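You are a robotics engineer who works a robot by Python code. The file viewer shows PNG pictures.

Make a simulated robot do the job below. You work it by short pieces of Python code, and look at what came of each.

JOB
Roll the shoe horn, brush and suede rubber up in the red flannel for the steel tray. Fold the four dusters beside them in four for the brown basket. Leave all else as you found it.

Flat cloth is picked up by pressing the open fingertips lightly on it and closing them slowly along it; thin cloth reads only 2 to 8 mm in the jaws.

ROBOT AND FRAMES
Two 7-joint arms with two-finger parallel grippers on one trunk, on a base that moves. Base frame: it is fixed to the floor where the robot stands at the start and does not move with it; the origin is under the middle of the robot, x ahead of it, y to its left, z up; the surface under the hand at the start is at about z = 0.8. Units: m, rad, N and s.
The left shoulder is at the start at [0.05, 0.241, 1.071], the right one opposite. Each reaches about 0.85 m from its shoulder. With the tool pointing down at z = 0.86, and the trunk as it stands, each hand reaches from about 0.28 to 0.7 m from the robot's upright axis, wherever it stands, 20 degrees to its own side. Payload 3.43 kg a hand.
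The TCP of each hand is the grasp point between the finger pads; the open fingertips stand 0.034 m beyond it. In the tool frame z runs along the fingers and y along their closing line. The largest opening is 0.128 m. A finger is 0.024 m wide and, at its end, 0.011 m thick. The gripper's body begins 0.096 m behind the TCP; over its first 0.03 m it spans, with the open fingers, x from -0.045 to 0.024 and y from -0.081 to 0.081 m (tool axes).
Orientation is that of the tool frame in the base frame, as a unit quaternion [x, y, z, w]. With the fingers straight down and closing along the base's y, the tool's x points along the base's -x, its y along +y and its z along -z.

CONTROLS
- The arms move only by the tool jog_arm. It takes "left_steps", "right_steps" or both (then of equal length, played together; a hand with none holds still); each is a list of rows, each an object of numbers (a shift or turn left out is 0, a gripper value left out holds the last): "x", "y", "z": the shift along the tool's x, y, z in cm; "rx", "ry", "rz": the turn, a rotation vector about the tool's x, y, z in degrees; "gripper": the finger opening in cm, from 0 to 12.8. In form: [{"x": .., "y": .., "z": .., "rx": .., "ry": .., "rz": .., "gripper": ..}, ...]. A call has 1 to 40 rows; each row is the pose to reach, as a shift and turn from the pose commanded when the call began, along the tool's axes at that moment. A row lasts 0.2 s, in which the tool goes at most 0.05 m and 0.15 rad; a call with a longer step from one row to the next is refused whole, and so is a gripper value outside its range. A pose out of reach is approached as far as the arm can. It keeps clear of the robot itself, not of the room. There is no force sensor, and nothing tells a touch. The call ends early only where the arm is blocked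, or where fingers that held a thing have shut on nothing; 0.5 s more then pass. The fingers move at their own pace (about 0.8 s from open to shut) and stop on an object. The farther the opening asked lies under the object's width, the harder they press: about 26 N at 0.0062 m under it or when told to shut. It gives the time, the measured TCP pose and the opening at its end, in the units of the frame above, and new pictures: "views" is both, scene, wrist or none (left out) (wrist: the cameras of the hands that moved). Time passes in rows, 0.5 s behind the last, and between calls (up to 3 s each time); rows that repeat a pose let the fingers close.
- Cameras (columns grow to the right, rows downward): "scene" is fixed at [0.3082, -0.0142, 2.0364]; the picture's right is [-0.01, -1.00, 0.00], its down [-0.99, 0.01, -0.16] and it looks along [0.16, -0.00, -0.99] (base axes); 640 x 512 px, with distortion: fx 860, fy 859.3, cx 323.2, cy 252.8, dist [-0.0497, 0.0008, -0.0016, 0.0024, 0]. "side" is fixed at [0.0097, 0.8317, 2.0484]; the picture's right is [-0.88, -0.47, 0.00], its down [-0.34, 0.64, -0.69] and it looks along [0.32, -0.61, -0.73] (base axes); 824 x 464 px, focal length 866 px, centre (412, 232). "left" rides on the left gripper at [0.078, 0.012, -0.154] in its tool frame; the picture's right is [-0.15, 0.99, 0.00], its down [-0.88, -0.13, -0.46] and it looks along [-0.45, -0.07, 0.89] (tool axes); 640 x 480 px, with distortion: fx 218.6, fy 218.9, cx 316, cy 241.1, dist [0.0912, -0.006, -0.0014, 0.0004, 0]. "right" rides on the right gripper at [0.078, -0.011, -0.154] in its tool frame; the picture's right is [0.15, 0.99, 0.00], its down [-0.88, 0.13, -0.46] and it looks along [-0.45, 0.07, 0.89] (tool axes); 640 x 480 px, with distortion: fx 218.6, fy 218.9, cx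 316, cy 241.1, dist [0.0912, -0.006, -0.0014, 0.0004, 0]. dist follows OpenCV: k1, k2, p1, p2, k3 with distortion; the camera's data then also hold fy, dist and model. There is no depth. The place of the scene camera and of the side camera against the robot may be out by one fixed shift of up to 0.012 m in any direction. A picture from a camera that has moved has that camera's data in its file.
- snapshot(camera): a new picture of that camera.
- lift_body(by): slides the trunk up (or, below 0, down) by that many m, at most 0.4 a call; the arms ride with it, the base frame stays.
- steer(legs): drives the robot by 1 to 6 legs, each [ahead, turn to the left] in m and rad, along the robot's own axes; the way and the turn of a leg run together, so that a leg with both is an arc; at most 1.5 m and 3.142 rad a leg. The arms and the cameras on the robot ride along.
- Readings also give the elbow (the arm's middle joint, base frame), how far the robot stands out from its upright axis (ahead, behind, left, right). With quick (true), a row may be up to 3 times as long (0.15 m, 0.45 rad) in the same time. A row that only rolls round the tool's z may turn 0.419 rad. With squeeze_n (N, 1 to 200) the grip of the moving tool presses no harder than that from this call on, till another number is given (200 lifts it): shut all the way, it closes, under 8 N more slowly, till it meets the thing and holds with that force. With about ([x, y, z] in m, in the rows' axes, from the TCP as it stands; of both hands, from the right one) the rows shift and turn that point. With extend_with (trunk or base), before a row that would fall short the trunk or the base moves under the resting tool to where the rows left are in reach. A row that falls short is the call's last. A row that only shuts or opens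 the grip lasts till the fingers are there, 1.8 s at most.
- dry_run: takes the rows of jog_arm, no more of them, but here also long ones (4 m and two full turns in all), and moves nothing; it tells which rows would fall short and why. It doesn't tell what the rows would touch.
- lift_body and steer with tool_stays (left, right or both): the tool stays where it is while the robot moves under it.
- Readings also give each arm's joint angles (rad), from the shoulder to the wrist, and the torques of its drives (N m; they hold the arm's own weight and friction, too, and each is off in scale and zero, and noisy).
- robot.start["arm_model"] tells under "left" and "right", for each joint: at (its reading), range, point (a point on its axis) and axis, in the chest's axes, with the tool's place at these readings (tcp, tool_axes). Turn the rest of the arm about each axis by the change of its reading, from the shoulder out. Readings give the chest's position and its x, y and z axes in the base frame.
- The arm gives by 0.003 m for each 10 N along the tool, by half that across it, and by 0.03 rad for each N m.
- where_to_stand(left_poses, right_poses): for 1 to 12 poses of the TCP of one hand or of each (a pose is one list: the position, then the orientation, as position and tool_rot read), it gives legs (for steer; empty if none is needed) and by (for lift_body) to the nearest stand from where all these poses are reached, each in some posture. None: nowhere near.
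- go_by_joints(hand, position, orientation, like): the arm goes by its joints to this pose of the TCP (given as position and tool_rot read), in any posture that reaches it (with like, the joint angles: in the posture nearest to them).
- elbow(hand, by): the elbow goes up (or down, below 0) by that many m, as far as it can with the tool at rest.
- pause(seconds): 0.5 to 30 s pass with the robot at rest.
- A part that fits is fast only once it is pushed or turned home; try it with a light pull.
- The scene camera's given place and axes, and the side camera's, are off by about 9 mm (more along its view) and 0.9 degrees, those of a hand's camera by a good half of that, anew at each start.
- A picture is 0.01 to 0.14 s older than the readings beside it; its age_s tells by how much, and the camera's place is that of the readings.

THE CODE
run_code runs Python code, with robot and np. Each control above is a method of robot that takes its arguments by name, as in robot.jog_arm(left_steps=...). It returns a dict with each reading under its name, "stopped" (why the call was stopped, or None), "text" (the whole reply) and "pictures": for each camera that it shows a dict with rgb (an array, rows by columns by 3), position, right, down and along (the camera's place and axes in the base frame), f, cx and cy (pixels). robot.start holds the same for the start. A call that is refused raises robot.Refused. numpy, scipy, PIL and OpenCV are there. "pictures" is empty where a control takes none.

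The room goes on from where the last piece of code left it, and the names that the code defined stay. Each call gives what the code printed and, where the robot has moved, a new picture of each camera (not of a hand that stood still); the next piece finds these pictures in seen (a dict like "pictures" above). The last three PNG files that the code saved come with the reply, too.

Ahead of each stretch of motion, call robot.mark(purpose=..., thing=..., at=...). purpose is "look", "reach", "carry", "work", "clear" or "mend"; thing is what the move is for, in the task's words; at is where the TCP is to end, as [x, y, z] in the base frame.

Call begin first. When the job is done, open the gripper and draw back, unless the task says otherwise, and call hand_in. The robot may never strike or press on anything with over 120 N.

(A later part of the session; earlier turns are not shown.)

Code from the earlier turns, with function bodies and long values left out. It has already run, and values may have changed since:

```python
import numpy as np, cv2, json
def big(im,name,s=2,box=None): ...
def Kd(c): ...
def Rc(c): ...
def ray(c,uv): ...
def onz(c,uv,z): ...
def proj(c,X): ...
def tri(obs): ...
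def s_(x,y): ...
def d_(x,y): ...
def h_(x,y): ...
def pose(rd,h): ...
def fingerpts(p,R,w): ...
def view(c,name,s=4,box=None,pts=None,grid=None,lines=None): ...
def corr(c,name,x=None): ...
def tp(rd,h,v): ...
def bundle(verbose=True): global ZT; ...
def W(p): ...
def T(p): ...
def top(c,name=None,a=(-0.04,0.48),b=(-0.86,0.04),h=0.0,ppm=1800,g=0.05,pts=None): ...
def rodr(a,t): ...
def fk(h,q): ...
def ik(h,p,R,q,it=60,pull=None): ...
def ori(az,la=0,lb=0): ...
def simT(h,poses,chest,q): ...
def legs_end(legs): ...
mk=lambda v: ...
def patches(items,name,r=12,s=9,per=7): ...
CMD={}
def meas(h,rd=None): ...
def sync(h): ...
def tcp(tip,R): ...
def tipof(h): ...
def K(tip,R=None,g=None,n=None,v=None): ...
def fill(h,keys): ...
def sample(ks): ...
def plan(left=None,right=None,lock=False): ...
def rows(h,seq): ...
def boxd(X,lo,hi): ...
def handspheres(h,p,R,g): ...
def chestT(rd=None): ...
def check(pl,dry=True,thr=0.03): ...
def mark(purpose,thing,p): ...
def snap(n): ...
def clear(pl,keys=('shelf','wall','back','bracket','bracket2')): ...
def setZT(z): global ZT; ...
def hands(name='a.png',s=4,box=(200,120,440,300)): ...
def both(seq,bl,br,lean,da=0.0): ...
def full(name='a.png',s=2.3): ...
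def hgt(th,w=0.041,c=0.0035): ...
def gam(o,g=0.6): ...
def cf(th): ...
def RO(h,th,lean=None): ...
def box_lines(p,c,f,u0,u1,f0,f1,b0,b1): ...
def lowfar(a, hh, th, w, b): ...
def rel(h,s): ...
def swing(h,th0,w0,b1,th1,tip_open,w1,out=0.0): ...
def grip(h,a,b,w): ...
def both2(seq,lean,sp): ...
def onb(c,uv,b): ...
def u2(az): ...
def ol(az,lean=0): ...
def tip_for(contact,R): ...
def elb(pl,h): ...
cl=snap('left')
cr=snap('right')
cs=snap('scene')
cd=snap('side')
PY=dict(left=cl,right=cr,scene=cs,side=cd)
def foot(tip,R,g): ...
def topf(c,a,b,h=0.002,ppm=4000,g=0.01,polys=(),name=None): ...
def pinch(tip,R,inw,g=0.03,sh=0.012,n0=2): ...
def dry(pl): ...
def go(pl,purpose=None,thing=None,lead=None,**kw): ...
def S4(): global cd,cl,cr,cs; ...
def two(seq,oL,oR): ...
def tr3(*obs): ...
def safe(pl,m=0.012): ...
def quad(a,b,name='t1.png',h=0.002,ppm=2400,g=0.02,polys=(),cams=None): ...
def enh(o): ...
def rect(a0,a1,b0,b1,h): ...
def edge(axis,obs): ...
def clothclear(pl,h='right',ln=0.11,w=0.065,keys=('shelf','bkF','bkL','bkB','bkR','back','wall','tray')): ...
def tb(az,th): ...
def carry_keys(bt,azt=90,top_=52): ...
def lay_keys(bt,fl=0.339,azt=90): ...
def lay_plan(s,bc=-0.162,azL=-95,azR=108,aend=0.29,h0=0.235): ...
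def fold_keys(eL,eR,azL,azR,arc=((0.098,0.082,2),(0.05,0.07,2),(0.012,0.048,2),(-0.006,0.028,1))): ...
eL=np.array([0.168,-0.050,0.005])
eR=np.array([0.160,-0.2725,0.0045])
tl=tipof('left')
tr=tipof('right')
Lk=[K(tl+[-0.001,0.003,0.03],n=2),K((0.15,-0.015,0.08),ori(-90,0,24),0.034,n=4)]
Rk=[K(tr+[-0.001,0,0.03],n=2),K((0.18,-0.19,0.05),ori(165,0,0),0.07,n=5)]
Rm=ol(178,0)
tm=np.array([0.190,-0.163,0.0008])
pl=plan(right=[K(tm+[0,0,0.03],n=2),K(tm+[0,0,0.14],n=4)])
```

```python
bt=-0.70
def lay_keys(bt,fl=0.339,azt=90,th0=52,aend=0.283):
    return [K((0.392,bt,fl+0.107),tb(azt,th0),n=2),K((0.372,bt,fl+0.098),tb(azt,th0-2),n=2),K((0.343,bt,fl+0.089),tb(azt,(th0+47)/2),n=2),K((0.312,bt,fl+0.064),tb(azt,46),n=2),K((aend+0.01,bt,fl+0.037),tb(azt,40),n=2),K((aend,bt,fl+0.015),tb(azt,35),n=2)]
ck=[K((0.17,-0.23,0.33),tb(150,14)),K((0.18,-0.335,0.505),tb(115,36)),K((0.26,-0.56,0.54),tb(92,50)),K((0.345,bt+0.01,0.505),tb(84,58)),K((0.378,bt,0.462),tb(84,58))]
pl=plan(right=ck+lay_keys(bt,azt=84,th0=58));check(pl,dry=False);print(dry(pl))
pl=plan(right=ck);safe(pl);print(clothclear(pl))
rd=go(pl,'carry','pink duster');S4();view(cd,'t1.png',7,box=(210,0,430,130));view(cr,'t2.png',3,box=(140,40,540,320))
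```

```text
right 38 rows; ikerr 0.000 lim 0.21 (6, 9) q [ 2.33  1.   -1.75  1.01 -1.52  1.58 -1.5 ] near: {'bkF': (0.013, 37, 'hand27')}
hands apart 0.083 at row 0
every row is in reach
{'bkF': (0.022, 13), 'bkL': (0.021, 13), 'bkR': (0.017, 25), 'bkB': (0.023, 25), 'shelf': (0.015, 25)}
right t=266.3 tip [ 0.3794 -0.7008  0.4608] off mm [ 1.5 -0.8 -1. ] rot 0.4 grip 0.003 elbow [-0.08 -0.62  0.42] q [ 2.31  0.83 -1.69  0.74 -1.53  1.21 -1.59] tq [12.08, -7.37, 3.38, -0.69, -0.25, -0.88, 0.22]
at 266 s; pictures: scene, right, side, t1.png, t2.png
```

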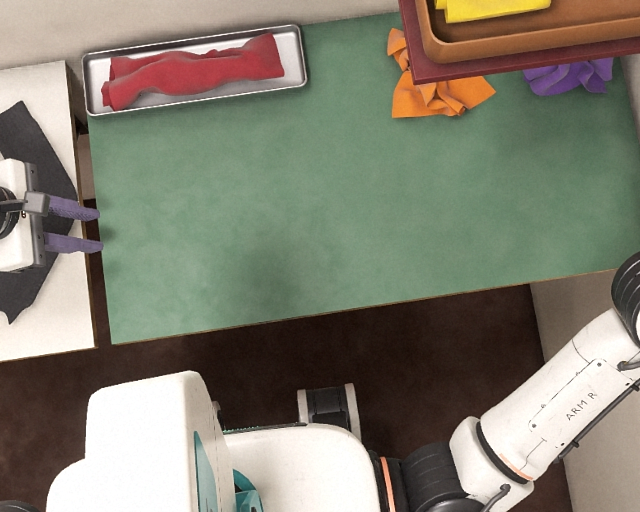

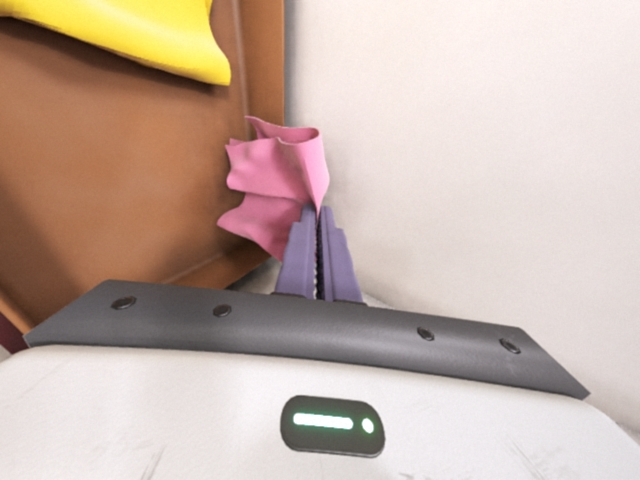

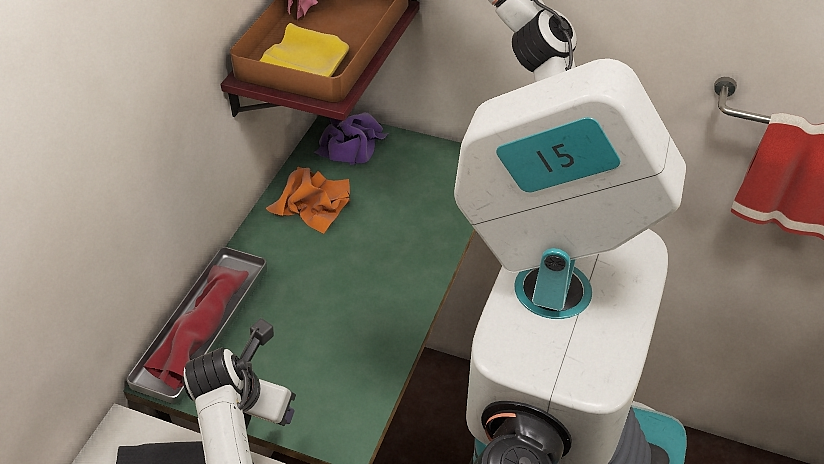

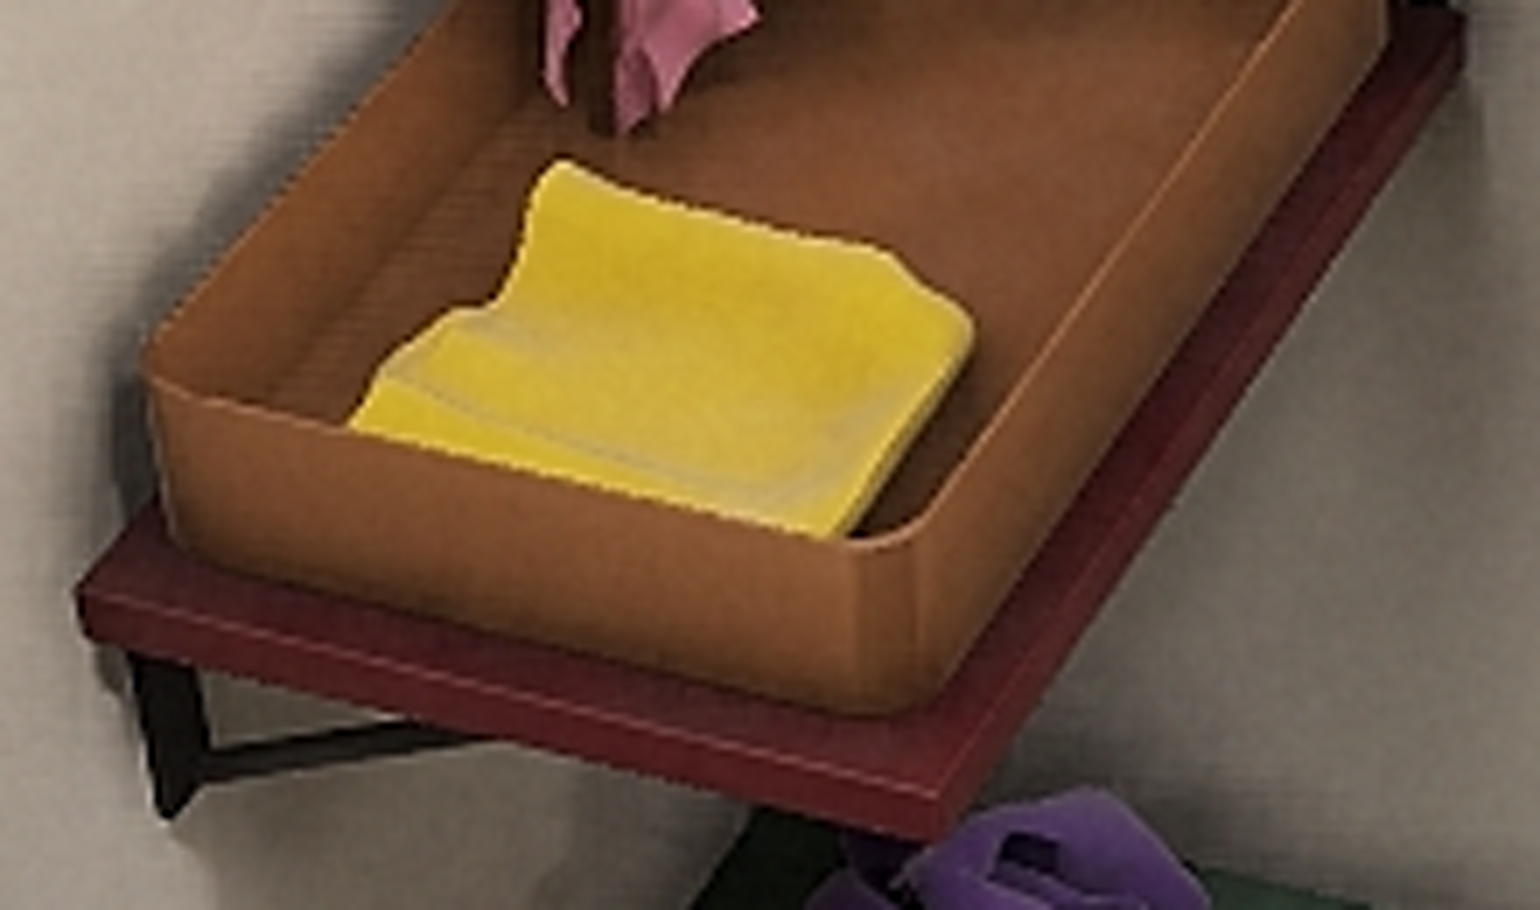

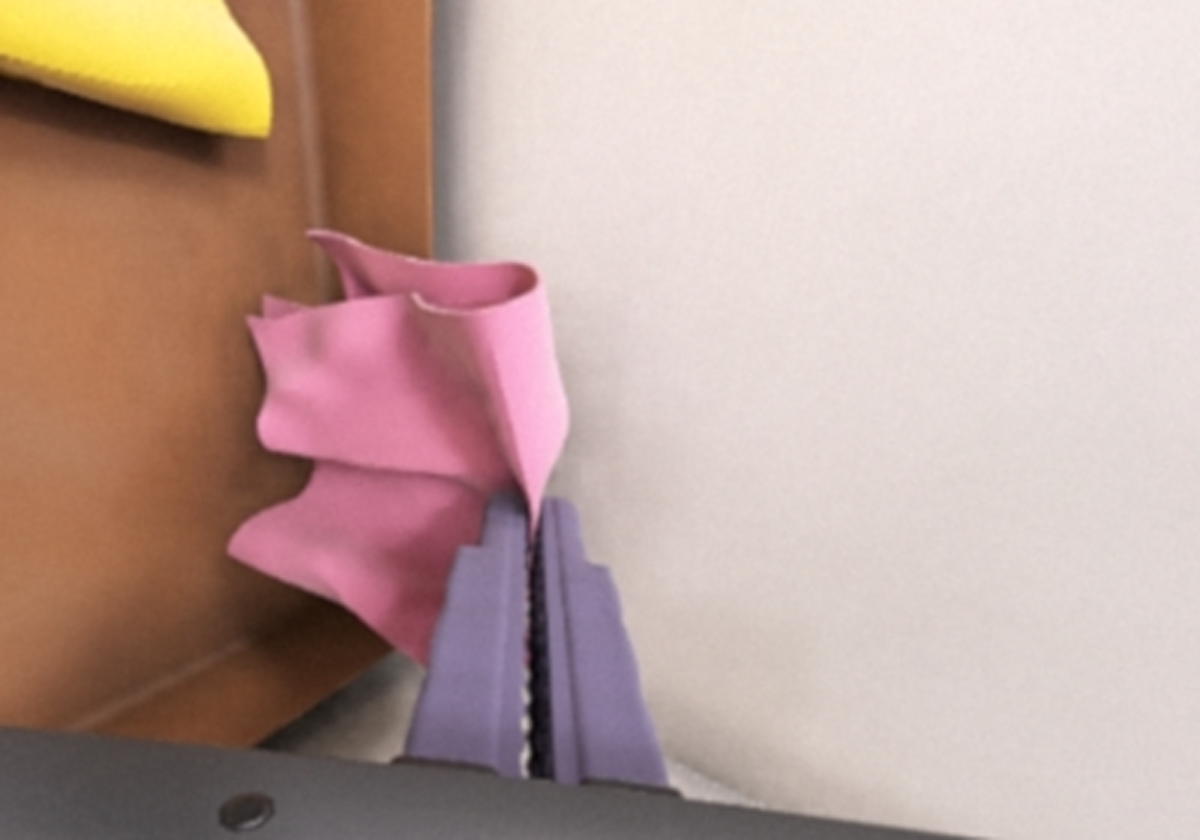

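```python
print(tr3((cd,(299.3,19.3)),(cr,(228.3,139))));print(tr3((cd,(318.6,2.3)),(cr,(216,224))));print(tr3((cd,(291,15)),(cr,(243,117.5))))
```

```text
(array([ 0.3885, -0.6571,  0.3422]), [array([-0.3, -0.3]), array([-0.9, -0.1])])
(array([ 0.3913, -0.7659,  0.3087]), [array([4.4, 2.6]), array([ 7.8, -1.9])])
(array([ 0.3925, -0.6359,  0.3627]), [array([-0.1, -0.1]), array([-0.3, -0. ])])
at 266 s; pictures: none, as the robot has not moved
```

```python
az_=84
lk=[K((0.39,bt,0.456),tb(az_,58),n=1),K((0.366,bt,0.445),tb(az_,56),n=2),K((0.335,bt,0.432),tb(az_,52),n=2),K((0.307,bt,0.405),tb(az_+2,46),n=2),K((0.290,bt,0.376),tb(az_+4,40),n=2),K((0.281,bt,0.354),tb(az_+4,34),n=2)]
pl=plan(right=lk);check(pl,dry=False)
rd=go(pl,'carry','pink duster');S4();view(cd,'t1.png',7,box=(210,0,430,130));view(cr,'t2.png',3,box=(140,40,540,320))
```

```text
right 11 rows; ikerr 0.000 lim 0.42 (6, 10) q [ 2.34  0.98 -1.77  0.94 -1.47  1.59 -1.61] near: {'bkF': (0.011, 10, 'hand27')}
hands apart 0.489 at row 0
right t=270.3 tip [ 0.2815 -0.7004  0.353 ] off mm [ 0.6 -0.5 -1. ] rot 0.3 grip 0.003 elbow [-0.11 -0.66  0.4 ] q [ 2.32  0.98 -1.73  0.94 -1.49  1.6  -1.61] tq [10.51, -8.86, 3.8, -1.32, -0.05, -0.49, 0.11]
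at 270 s; pictures: scene, right, side, t1.png, t2.png
```

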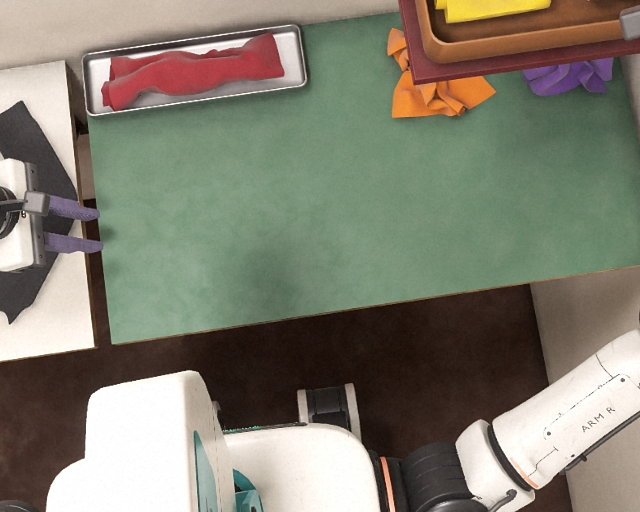

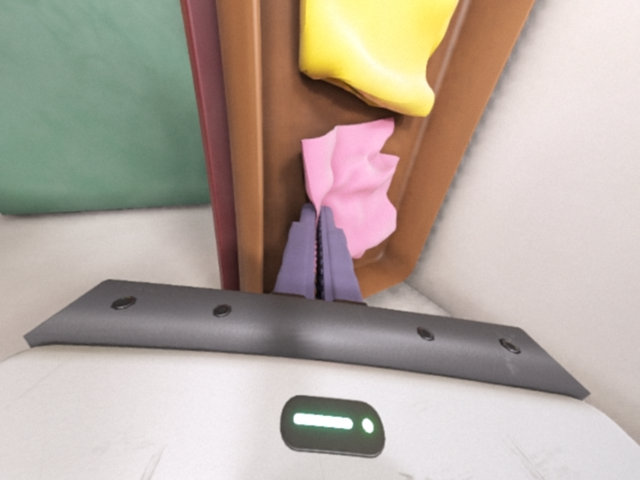

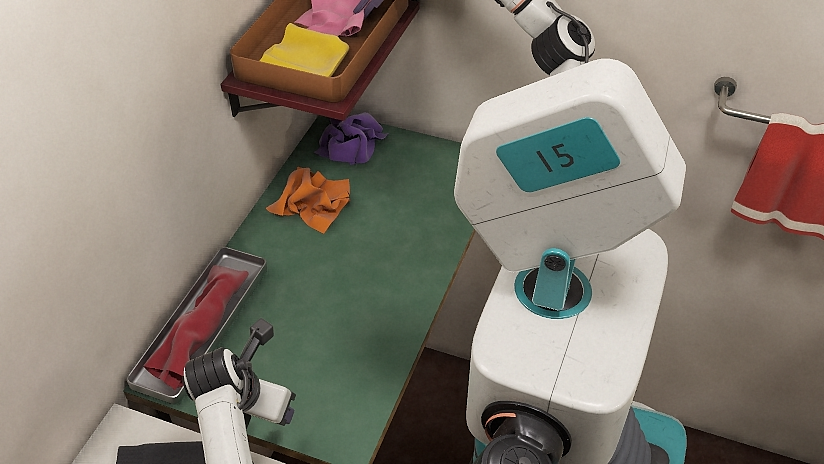

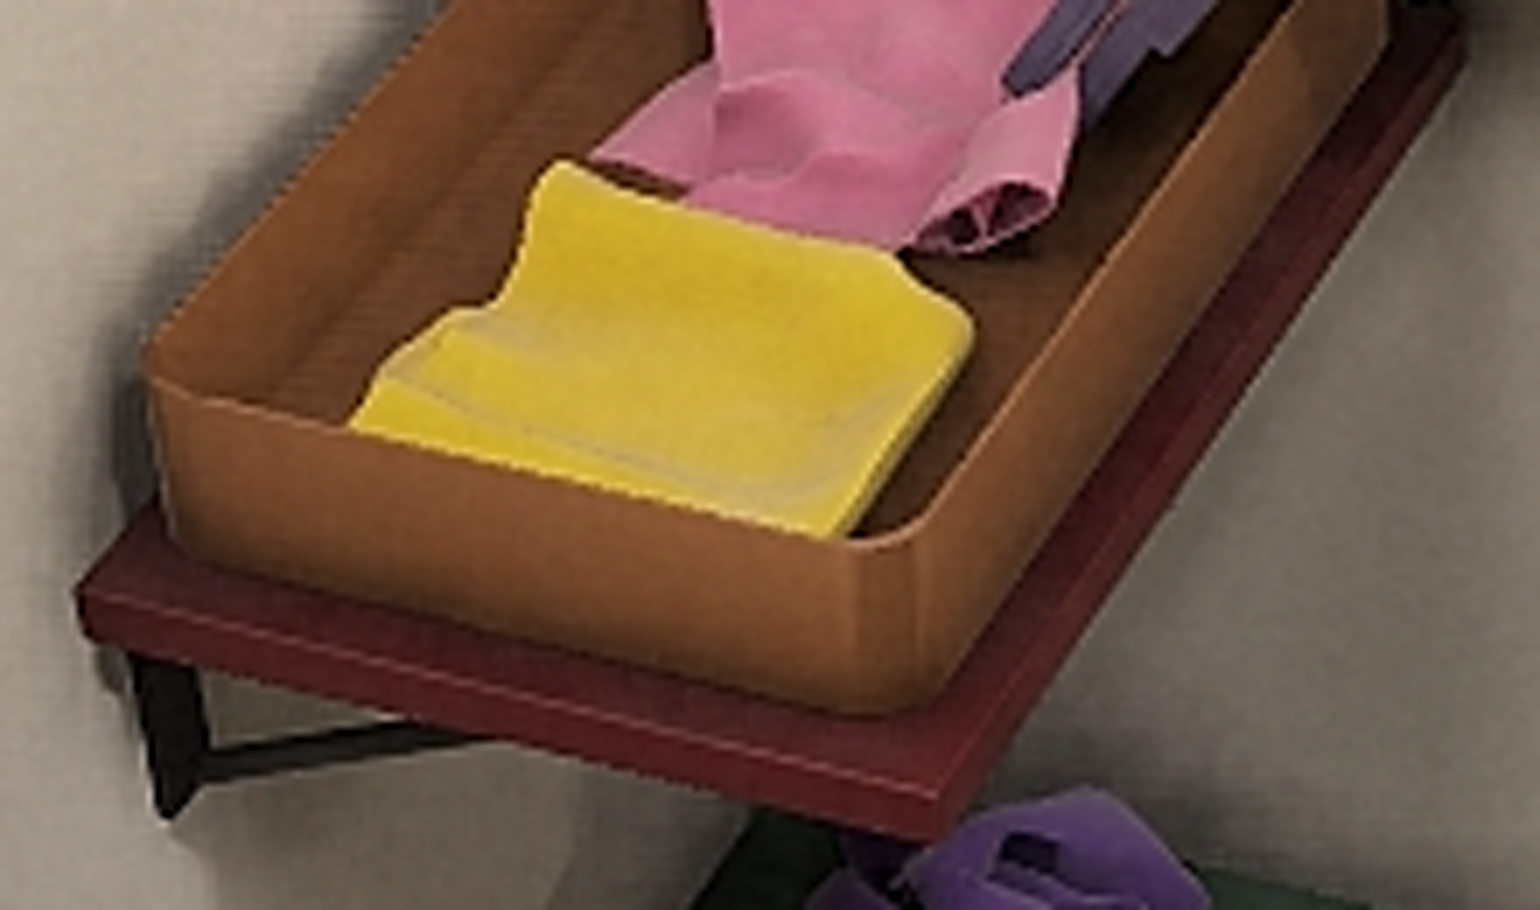

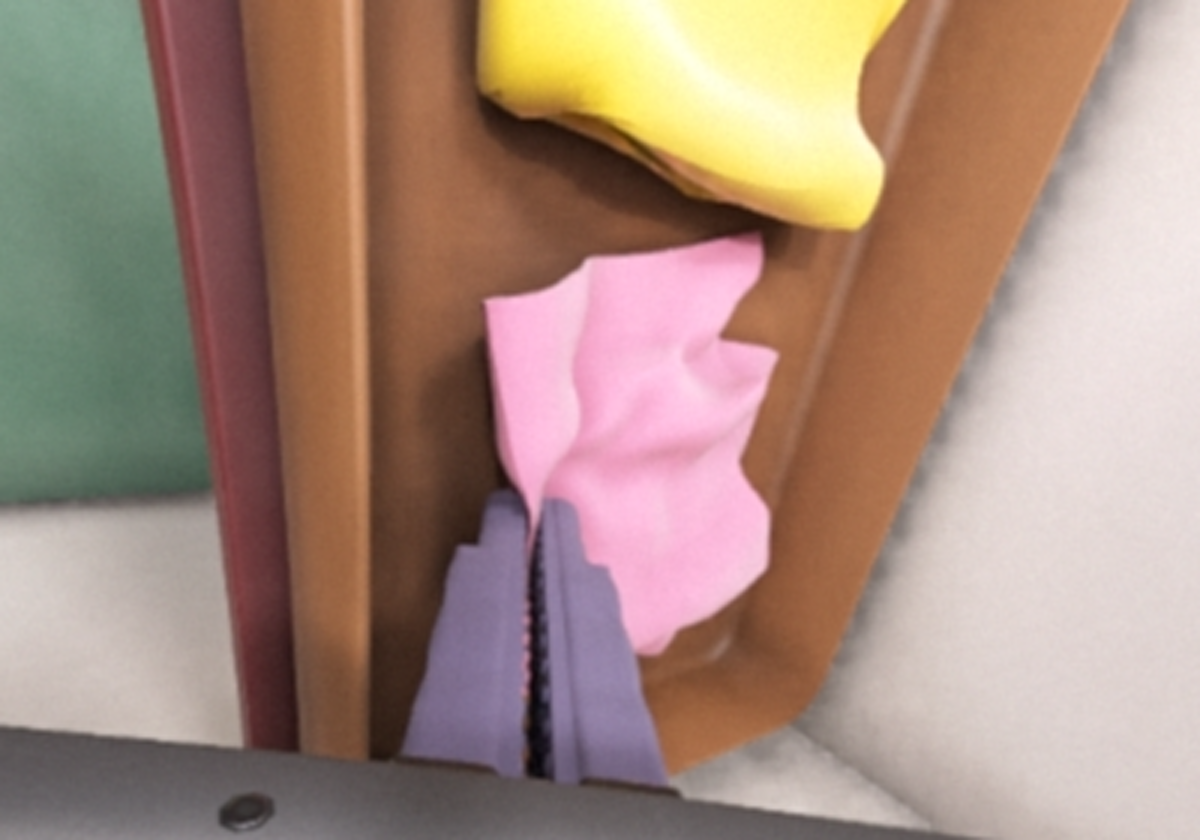

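```python
def release_keys():
    t0=tipof('right');R_=CMD['right'][1];zt=R_.apply([0,0,1]);y=R_.apply([0,1,0]);up=y*np.sign(y[2])
    return [K(t0+0.003*up,None,0.016,n=3),K(t0+0.007*up-0.04*zt,None,0.018,n=2),K(t0+0.014*up-0.085*zt,None,0.02,n=2)]
PB=dict(right=cr)
pl=plan(right=release_keys());check(pl,dry=False)
rd=go(pl,'clear','pink duster');S4();view(cd,'t1.png',9,box=(250,0,400,85));view(cr,'t2.png',4,box=(220,0,520,300))
quad((0.21,0.43),(-0.80,-0.57),'t3.png',h=0.346,ppm=3500,cams=((cr,cd),))
```

```text
right 7 rows; ikerr 0.000 lim 0.24 (6, 6) q [ 2.46  0.85 -1.72  0.72 -1.51  1.77 -1.7 ] near: {'bkF': (0.005, 3, 'hand27')}
hands apart 0.499 at row 6
right t=272.5 tip [ 0.2462 -0.6996  0.4313] off mm [ 1.1 -1.1 -1. ] rot 0.4 grip 0.02 elbow [-0.11 -0.63  0.44] q [ 2.45  0.85 -1.7   0.7  -1.52  1.77 -1.71] tq [9.24, -9.22, 2.4, -0.18, -0.13, -0.64, 0.2]
at 272 s; pictures: scene, right, side, t1.png, t2.png, t3.png
```

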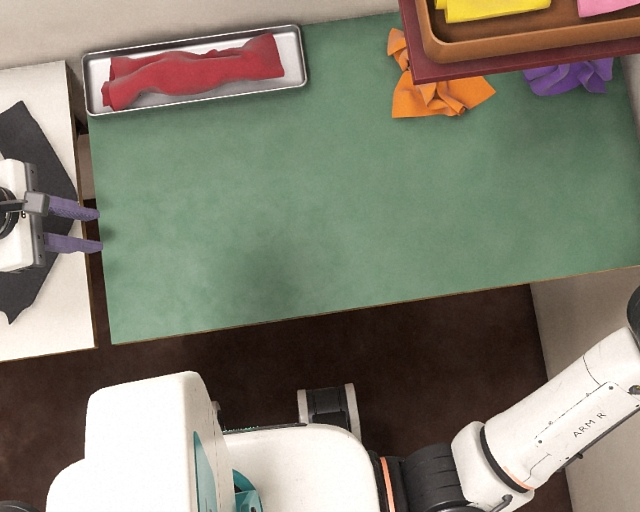

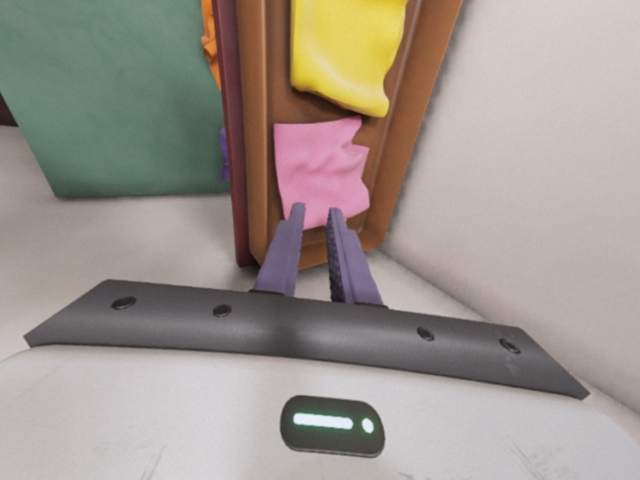

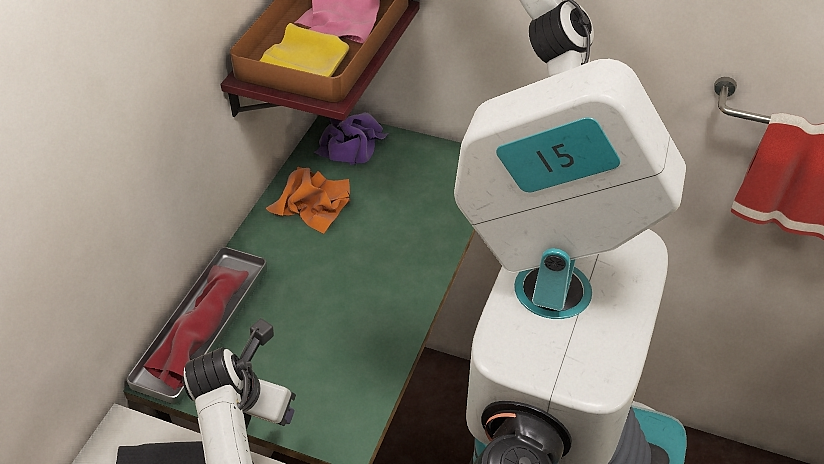

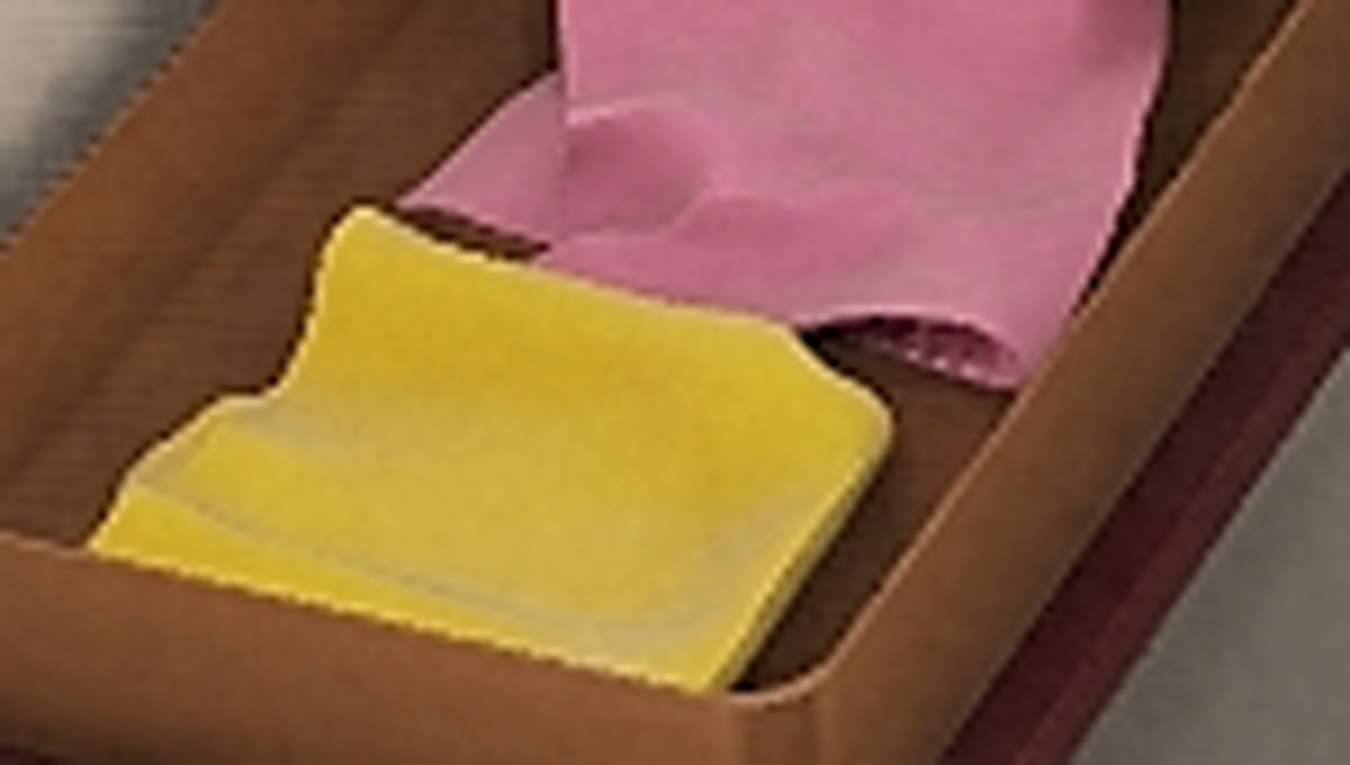

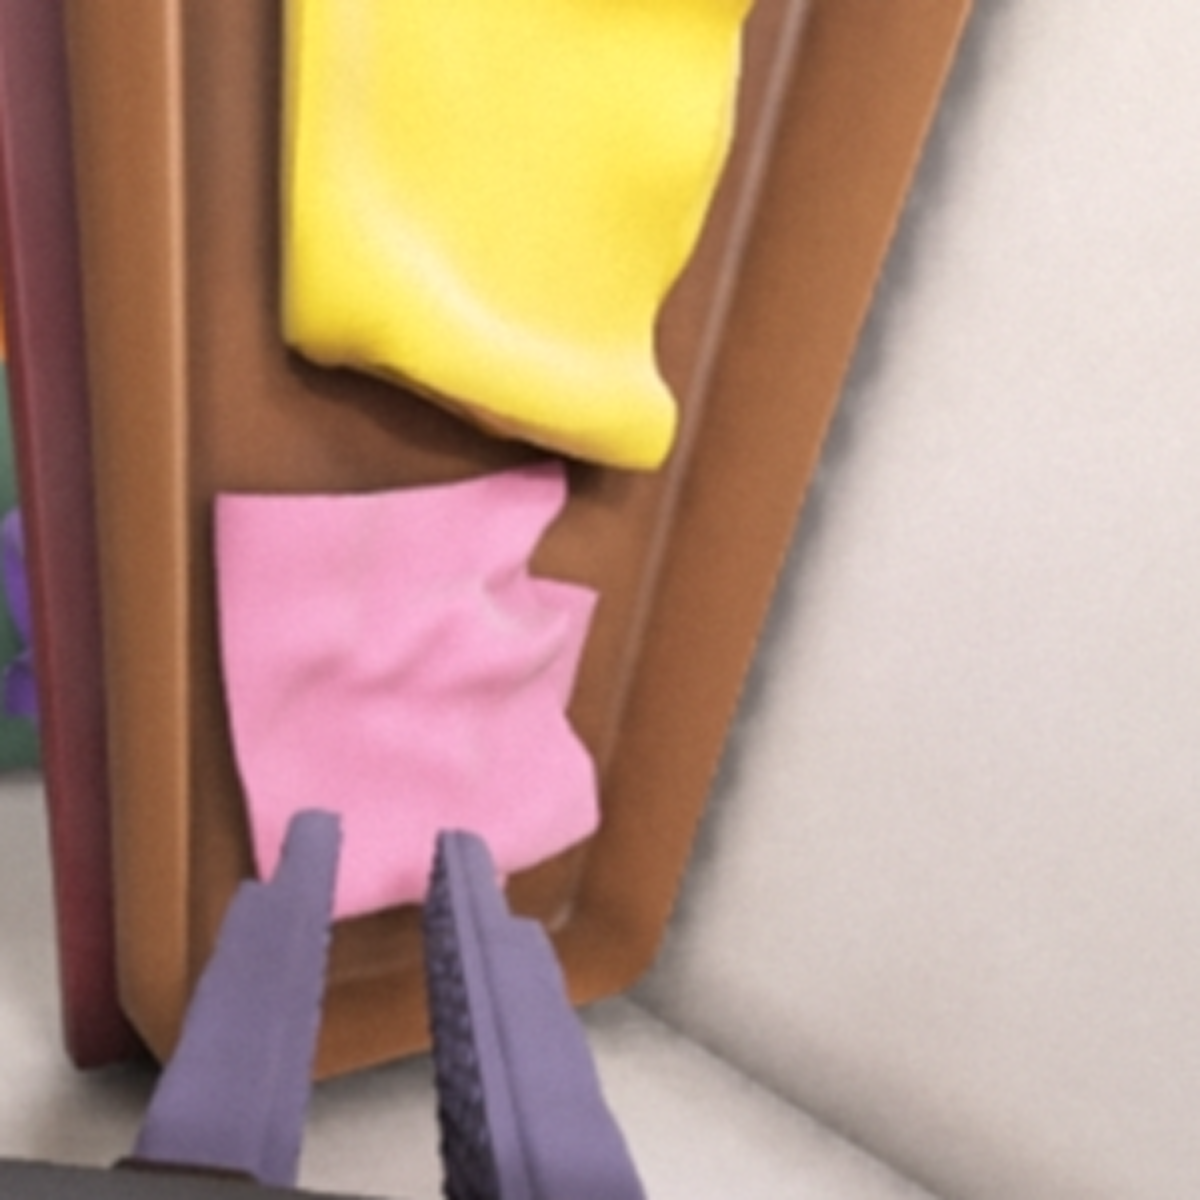

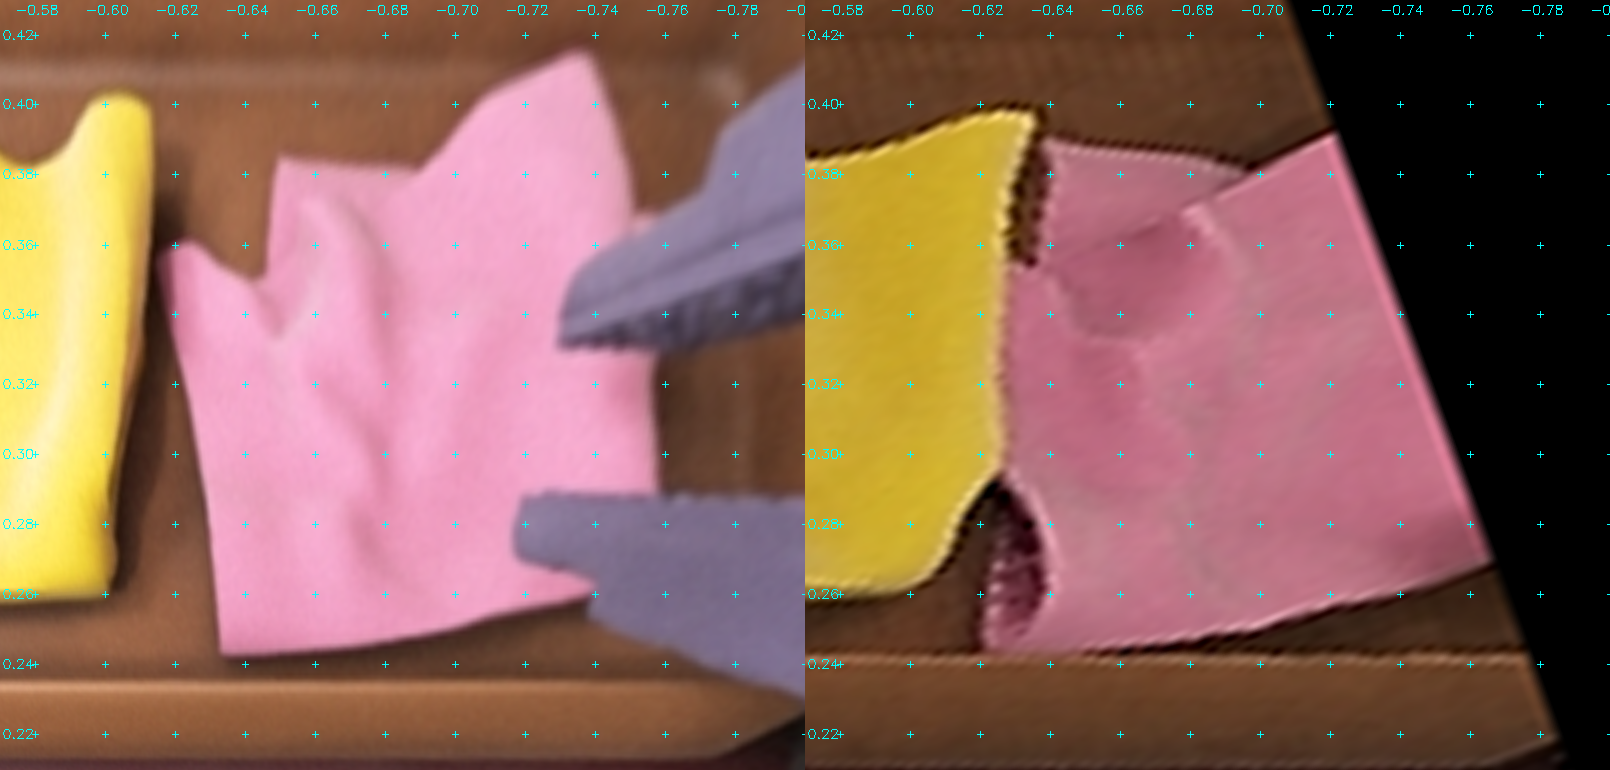

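```python
PK=dict(right=cr,side=cd)
quad((0.24,0.44),(-0.65,-0.42),'t1.png',h=0.002,ppm=3300,g=0.02,cams=((cs,cd),(PY['left'],PY['right'])))
print(tr3((cr,(369.5,207)),(PB['right'],(396,229.3))))
```

```text
(array([ 0.4094, -0.7344,  0.3525]), [array([ 0.3, -0.4]), array([-0.4,  0.4])])
at 272 s; pictures: t1.png
```

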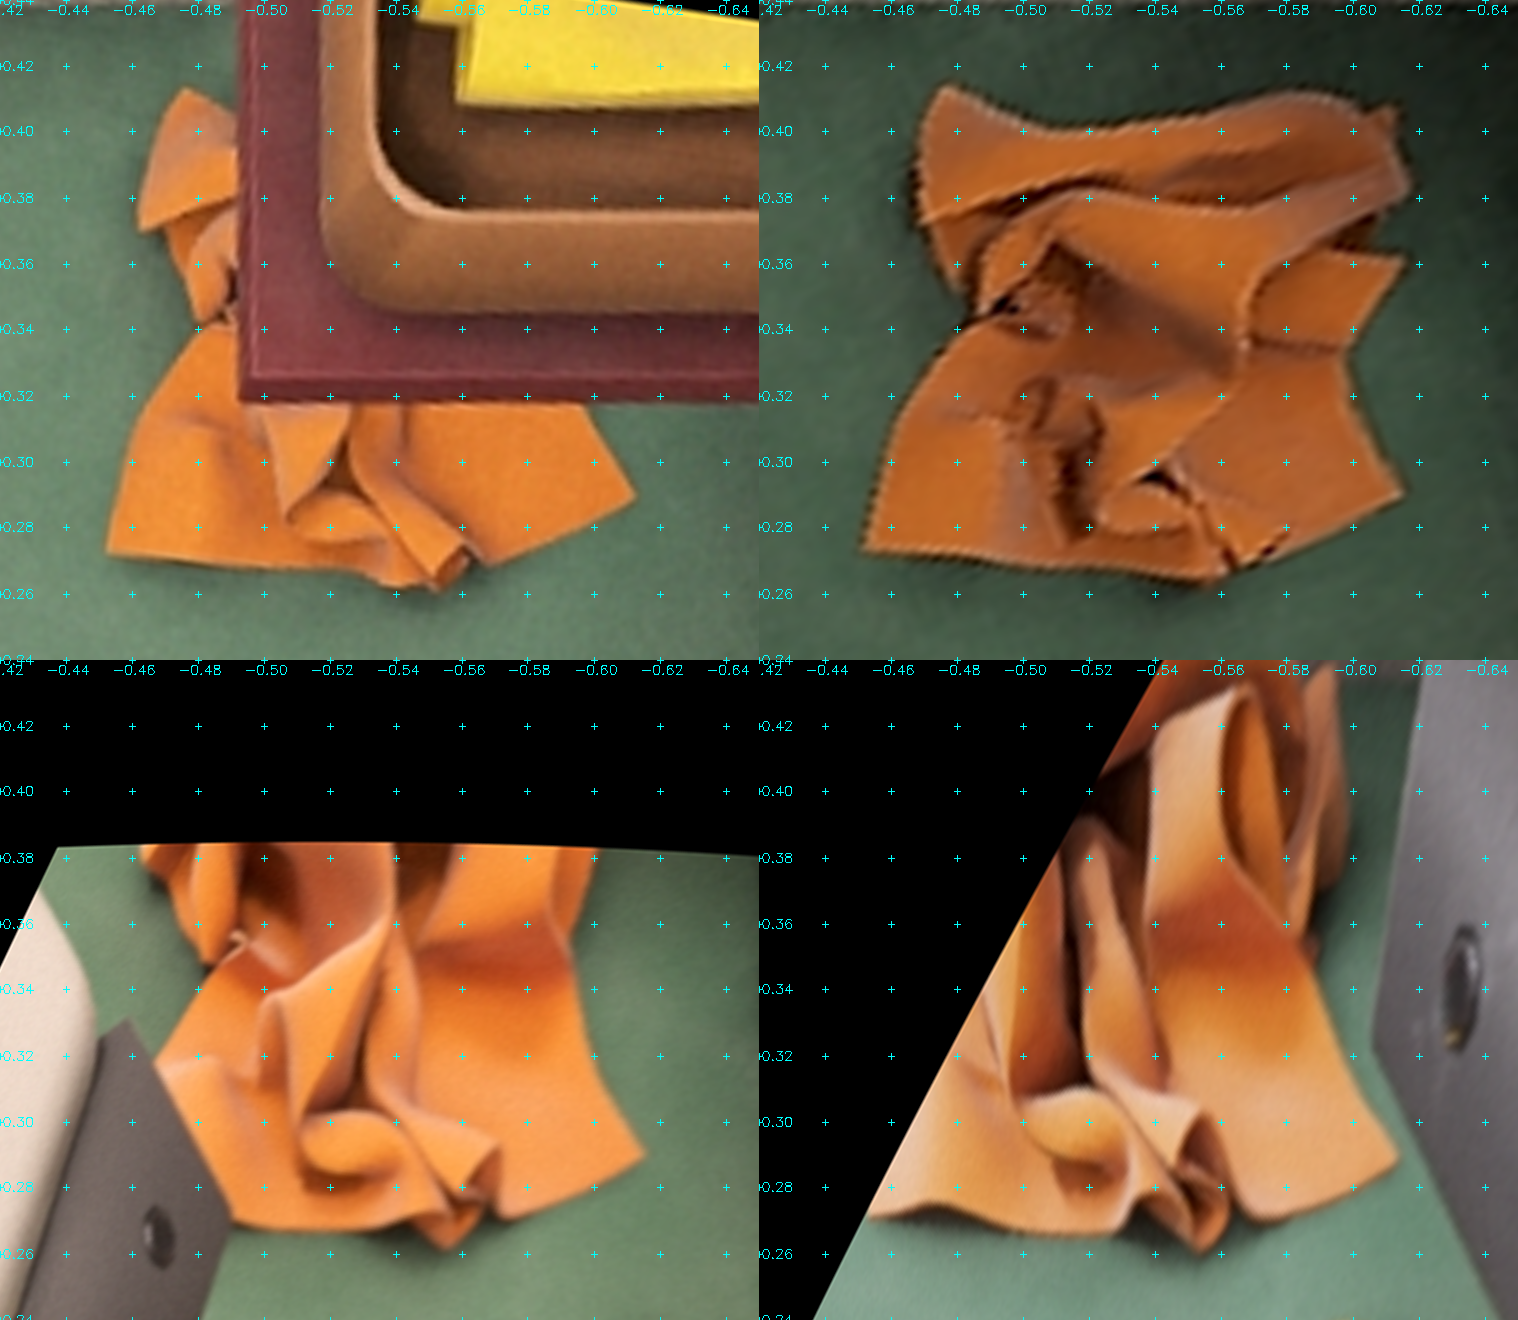

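```python
c0=np.array([0.289,-0.470,-0.0002]);R0_=ol(-52,43)
Lk=[K((0.19,-0.20,0.08),ol(-70,34),0.0),K(tip_for(c0,R0_)+[-0.012,0.016,0.035],R0_,0.0),K(tip_for(c0,R0_)+[0,0,0.008],R0_,n=2),K(tip_for(c0,R0_),R0_,n=2)]
Sk=[]
for (a,b),az,le,n in[((0.27,-0.458),-52,42,2),((0.225,-0.428),-53,35,2),((0.18,-0.385),-55,27,2),((0.14,-0.32),-58,18,2),((0.11,-0.24),-62,10,3),((0.092,-0.135),-66,3,3)]:
    R_=ol(az,le);Sk.append(K(tip_for((a,b,-0.0002),R_),R_,0.0,n=n))
Rk=[K((0.135,-0.66,0.41),ori(88,-26,6),0.03),K((0.07,-0.58,0.24),ori(95,-10,0),0.034),K((0.05,-0.52,0.12),ol(100,8),0.034)]
pl=plan(left=Lk+Sk,right=Rk);check(pl,dry=False);print(dry(pl))
```

```text
left 32 rows; ikerr 0.005 lim 0.02 (2, 15) q [ 1.58  0.4  -1.6   1.92 -1.59  1.49  0.39] near: {}
right 32 rows; ikerr 0.000 lim 0.04 (6, 6) q [ 2.58  1.37 -2.3   2.03 -1.17  1.67 -1.13] near: {}
hands apart 0.111 at row 22
left hand would fall short: row 15, 16, 17, 18, 19, 20 (row 15: the arm would meet the robot's body; short by 0.02 m and 0.0 rad; another posture of the arm reaches the last pose; with extend_with the robot looks for a place from which the rows are in reach)
at 272 s; pictures: scene, side
```

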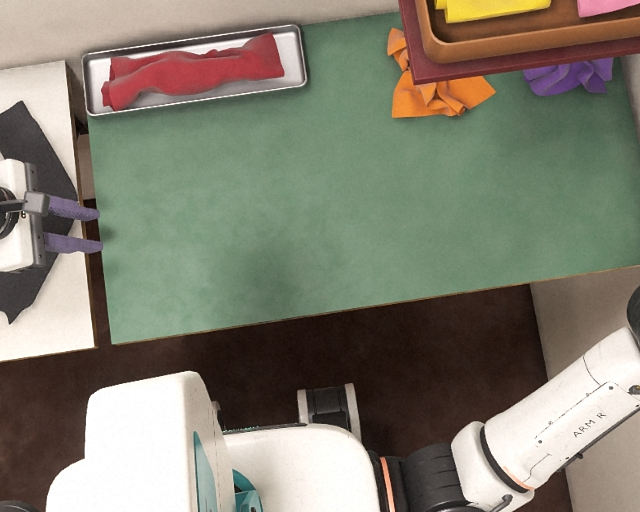

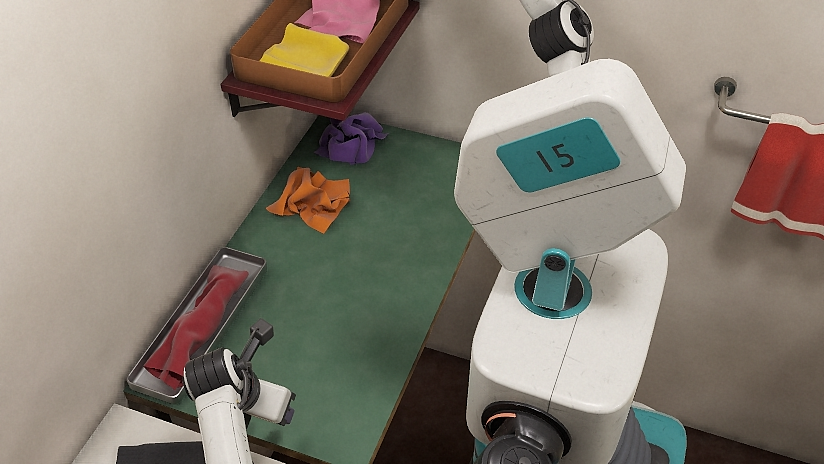

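```python
def oplan(az0,le0):
    R0_=ol(az0,le0)
    Lk=[K((0.19,-0.20,0.08),ol(-72,le0-12),0.0),K(tip_for(c0,R0_)+[-0.012,0.018,0.035],R0_,0.0),K(tip_for(c0,R0_)+[0,0,0.008],R0_,n=2),K(tip_for(c0,R0_),R0_,n=2)]
    Sk=[]
    for (a,b),f,n in[((0.27,-0.456),0.98,2),((0.228,-0.42),0.85,2),((0.185,-0.375),0.68,2),((0.145,-0.315),0.48,2),((0.113,-0.24),0.27,3),((0.092,-0.135),0.06,3)]:
        R_=ol(az0-12*(1-f),le0*f);Sk.append(K(tip_for((a,b,-0.0002),R_),R_,0.0,n=n))
    return Lk,Sk
Rk=[K((0.135,-0.65,0.40),ori(88,-30,4),0.03),K((0.08,-0.58,0.24),ori(95,-16,-4),0.034),K((0.05,-0.52,0.12),ol(100,8),0.034)]
for az0,le0 in[(-56,50),(-62,50),(-56,56),(-62,56),(-68,56)]:
    Lk,Sk=oplan(az0,le0);pl=plan(left=Lk+Sk,right=Rk);print(az0,le0);check(pl,dry=False);print(dry(pl)[:160])
```

```text
-56 50
left 32 rows; ikerr 0.000 lim 0.09 (2, 17) q [ 1.9   0.34 -1.94  1.92 -1.37  1.18  0.34] near: {}
right 32 rows; ikerr 0.000 lim 0.03 (6, 3) q [ 2.35  1.4  -2.04  2.03 -1.19  1.72 -1.11] near: {}
hands apart 0.135 at row 14
every row is in reach
-62 50
left 32 rows; ikerr 0.000 lim 0.11 (2, 17) q [ 1.91  0.33 -1.96  1.92 -1.36  1.17  0.23] near: {}
right 32 rows; ikerr 0.000 lim 0.03 (6, 3) q [ 2.35  1.4  -2.04  2.03 -1.19  1.72 -1.11] near: {}
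hands apart 0.141 at row 22
every row is in reach
-56 56
left 32 rows; ikerr 0.000 lim 0.16 (2, 17) q [ 1.85  0.36 -1.89  1.92 -1.41  1.23  0.35] near: {'table': (0.027, 17, 'hand23')}
right 32 rows; ikerr 0.000 lim 0.03 (6, 3) q [ 2.35  1.4  -2.04  2.03 -1.19  1.72 -1.11] near: {}
hands apart 0.140 at row 14
every row is in reach
-62 56
left 32 rows; ikerr 0.000 lim 0.17 (2, 17) q [ 1.9   0.34 -1.94  1.92 -1.37  1.18  0.23] near: {'table': (0.027, 17, 'hand23')}
right 32 rows; ikerr 0.000 lim 0.03 (6, 3) q [ 2.35  1.4  -2.04  2.03 -1.19  1.72 -1.11] near: {}
hands apart 0.151 at row 14
every row is in reach
-68 56
left 32 rows; ikerr 0.000 lim 0.18 (2, 17) q [ 1.92  0.33 -1.96  1.92 -1.35  1.15  0.11] near: {'table': (0.027, 17, 'hand23')}
right 32 rows; ikerr 0.000 lim 0.03 (6, 3) q [ 2.35  1.4  -2.04  2.03 -1.19  1.72 -1.11] near: {}
hands apart 0.158 at row 22
every row is in reach
at 272 s; pictures: scene, side
```

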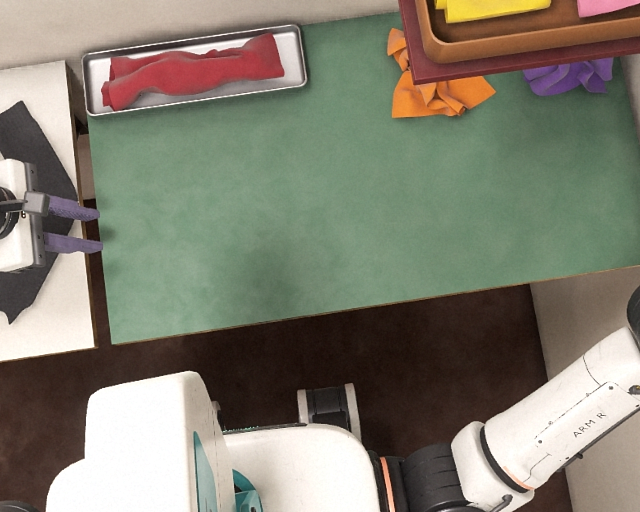

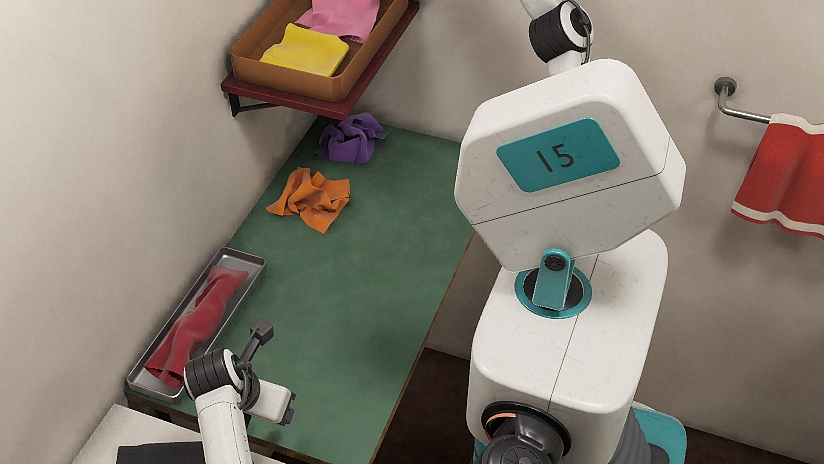

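```python
Lk,Sk=oplan(-63,51)
Rk=[K((0.135,-0.64,0.40),ori(88,-35,0),0.03),K((0.08,-0.57,0.24),ori(95,-20,-6),0.034),K((0.05,-0.52,0.12),ol(100,8),0.034)]
pl=plan(left=Lk,right=Rk);safe(pl,0.025)
rd=go(pl,'reach','orange duster',lead='left',squeeze_n=30);S4();view(cl,'t2.png',4,box=(200,100,440,300))
```

```text
left t=276.2 tip [ 0.2928 -0.476   0.011 ] off mm [0.3 0.7 1.9] rot 0.4 grip 0.0 elbow [ 0.05 -0.03  0.24] q [ 1.45 -0.28 -1.76  0.82 -1.6   0.49  0.06] tq [12.25, -0.58, 4.04, -0.95, -0.06, -0.34, -0.04]
right t=276.2 tip [ 0.0502 -0.5197  0.1203] off mm [0.3 0.3 0.3] rot 0.2 grip 0.0334 elbow [-0.19 -0.71  0.32] q [ 2.28  1.4  -1.97  2.03 -1.2   1.73 -1.11] tq [7.11, -7.11, 4.83, -2.2, -0.05, -0.04, 0.11]
at 276 s; pictures: scene, right, left, side, t2.png
```

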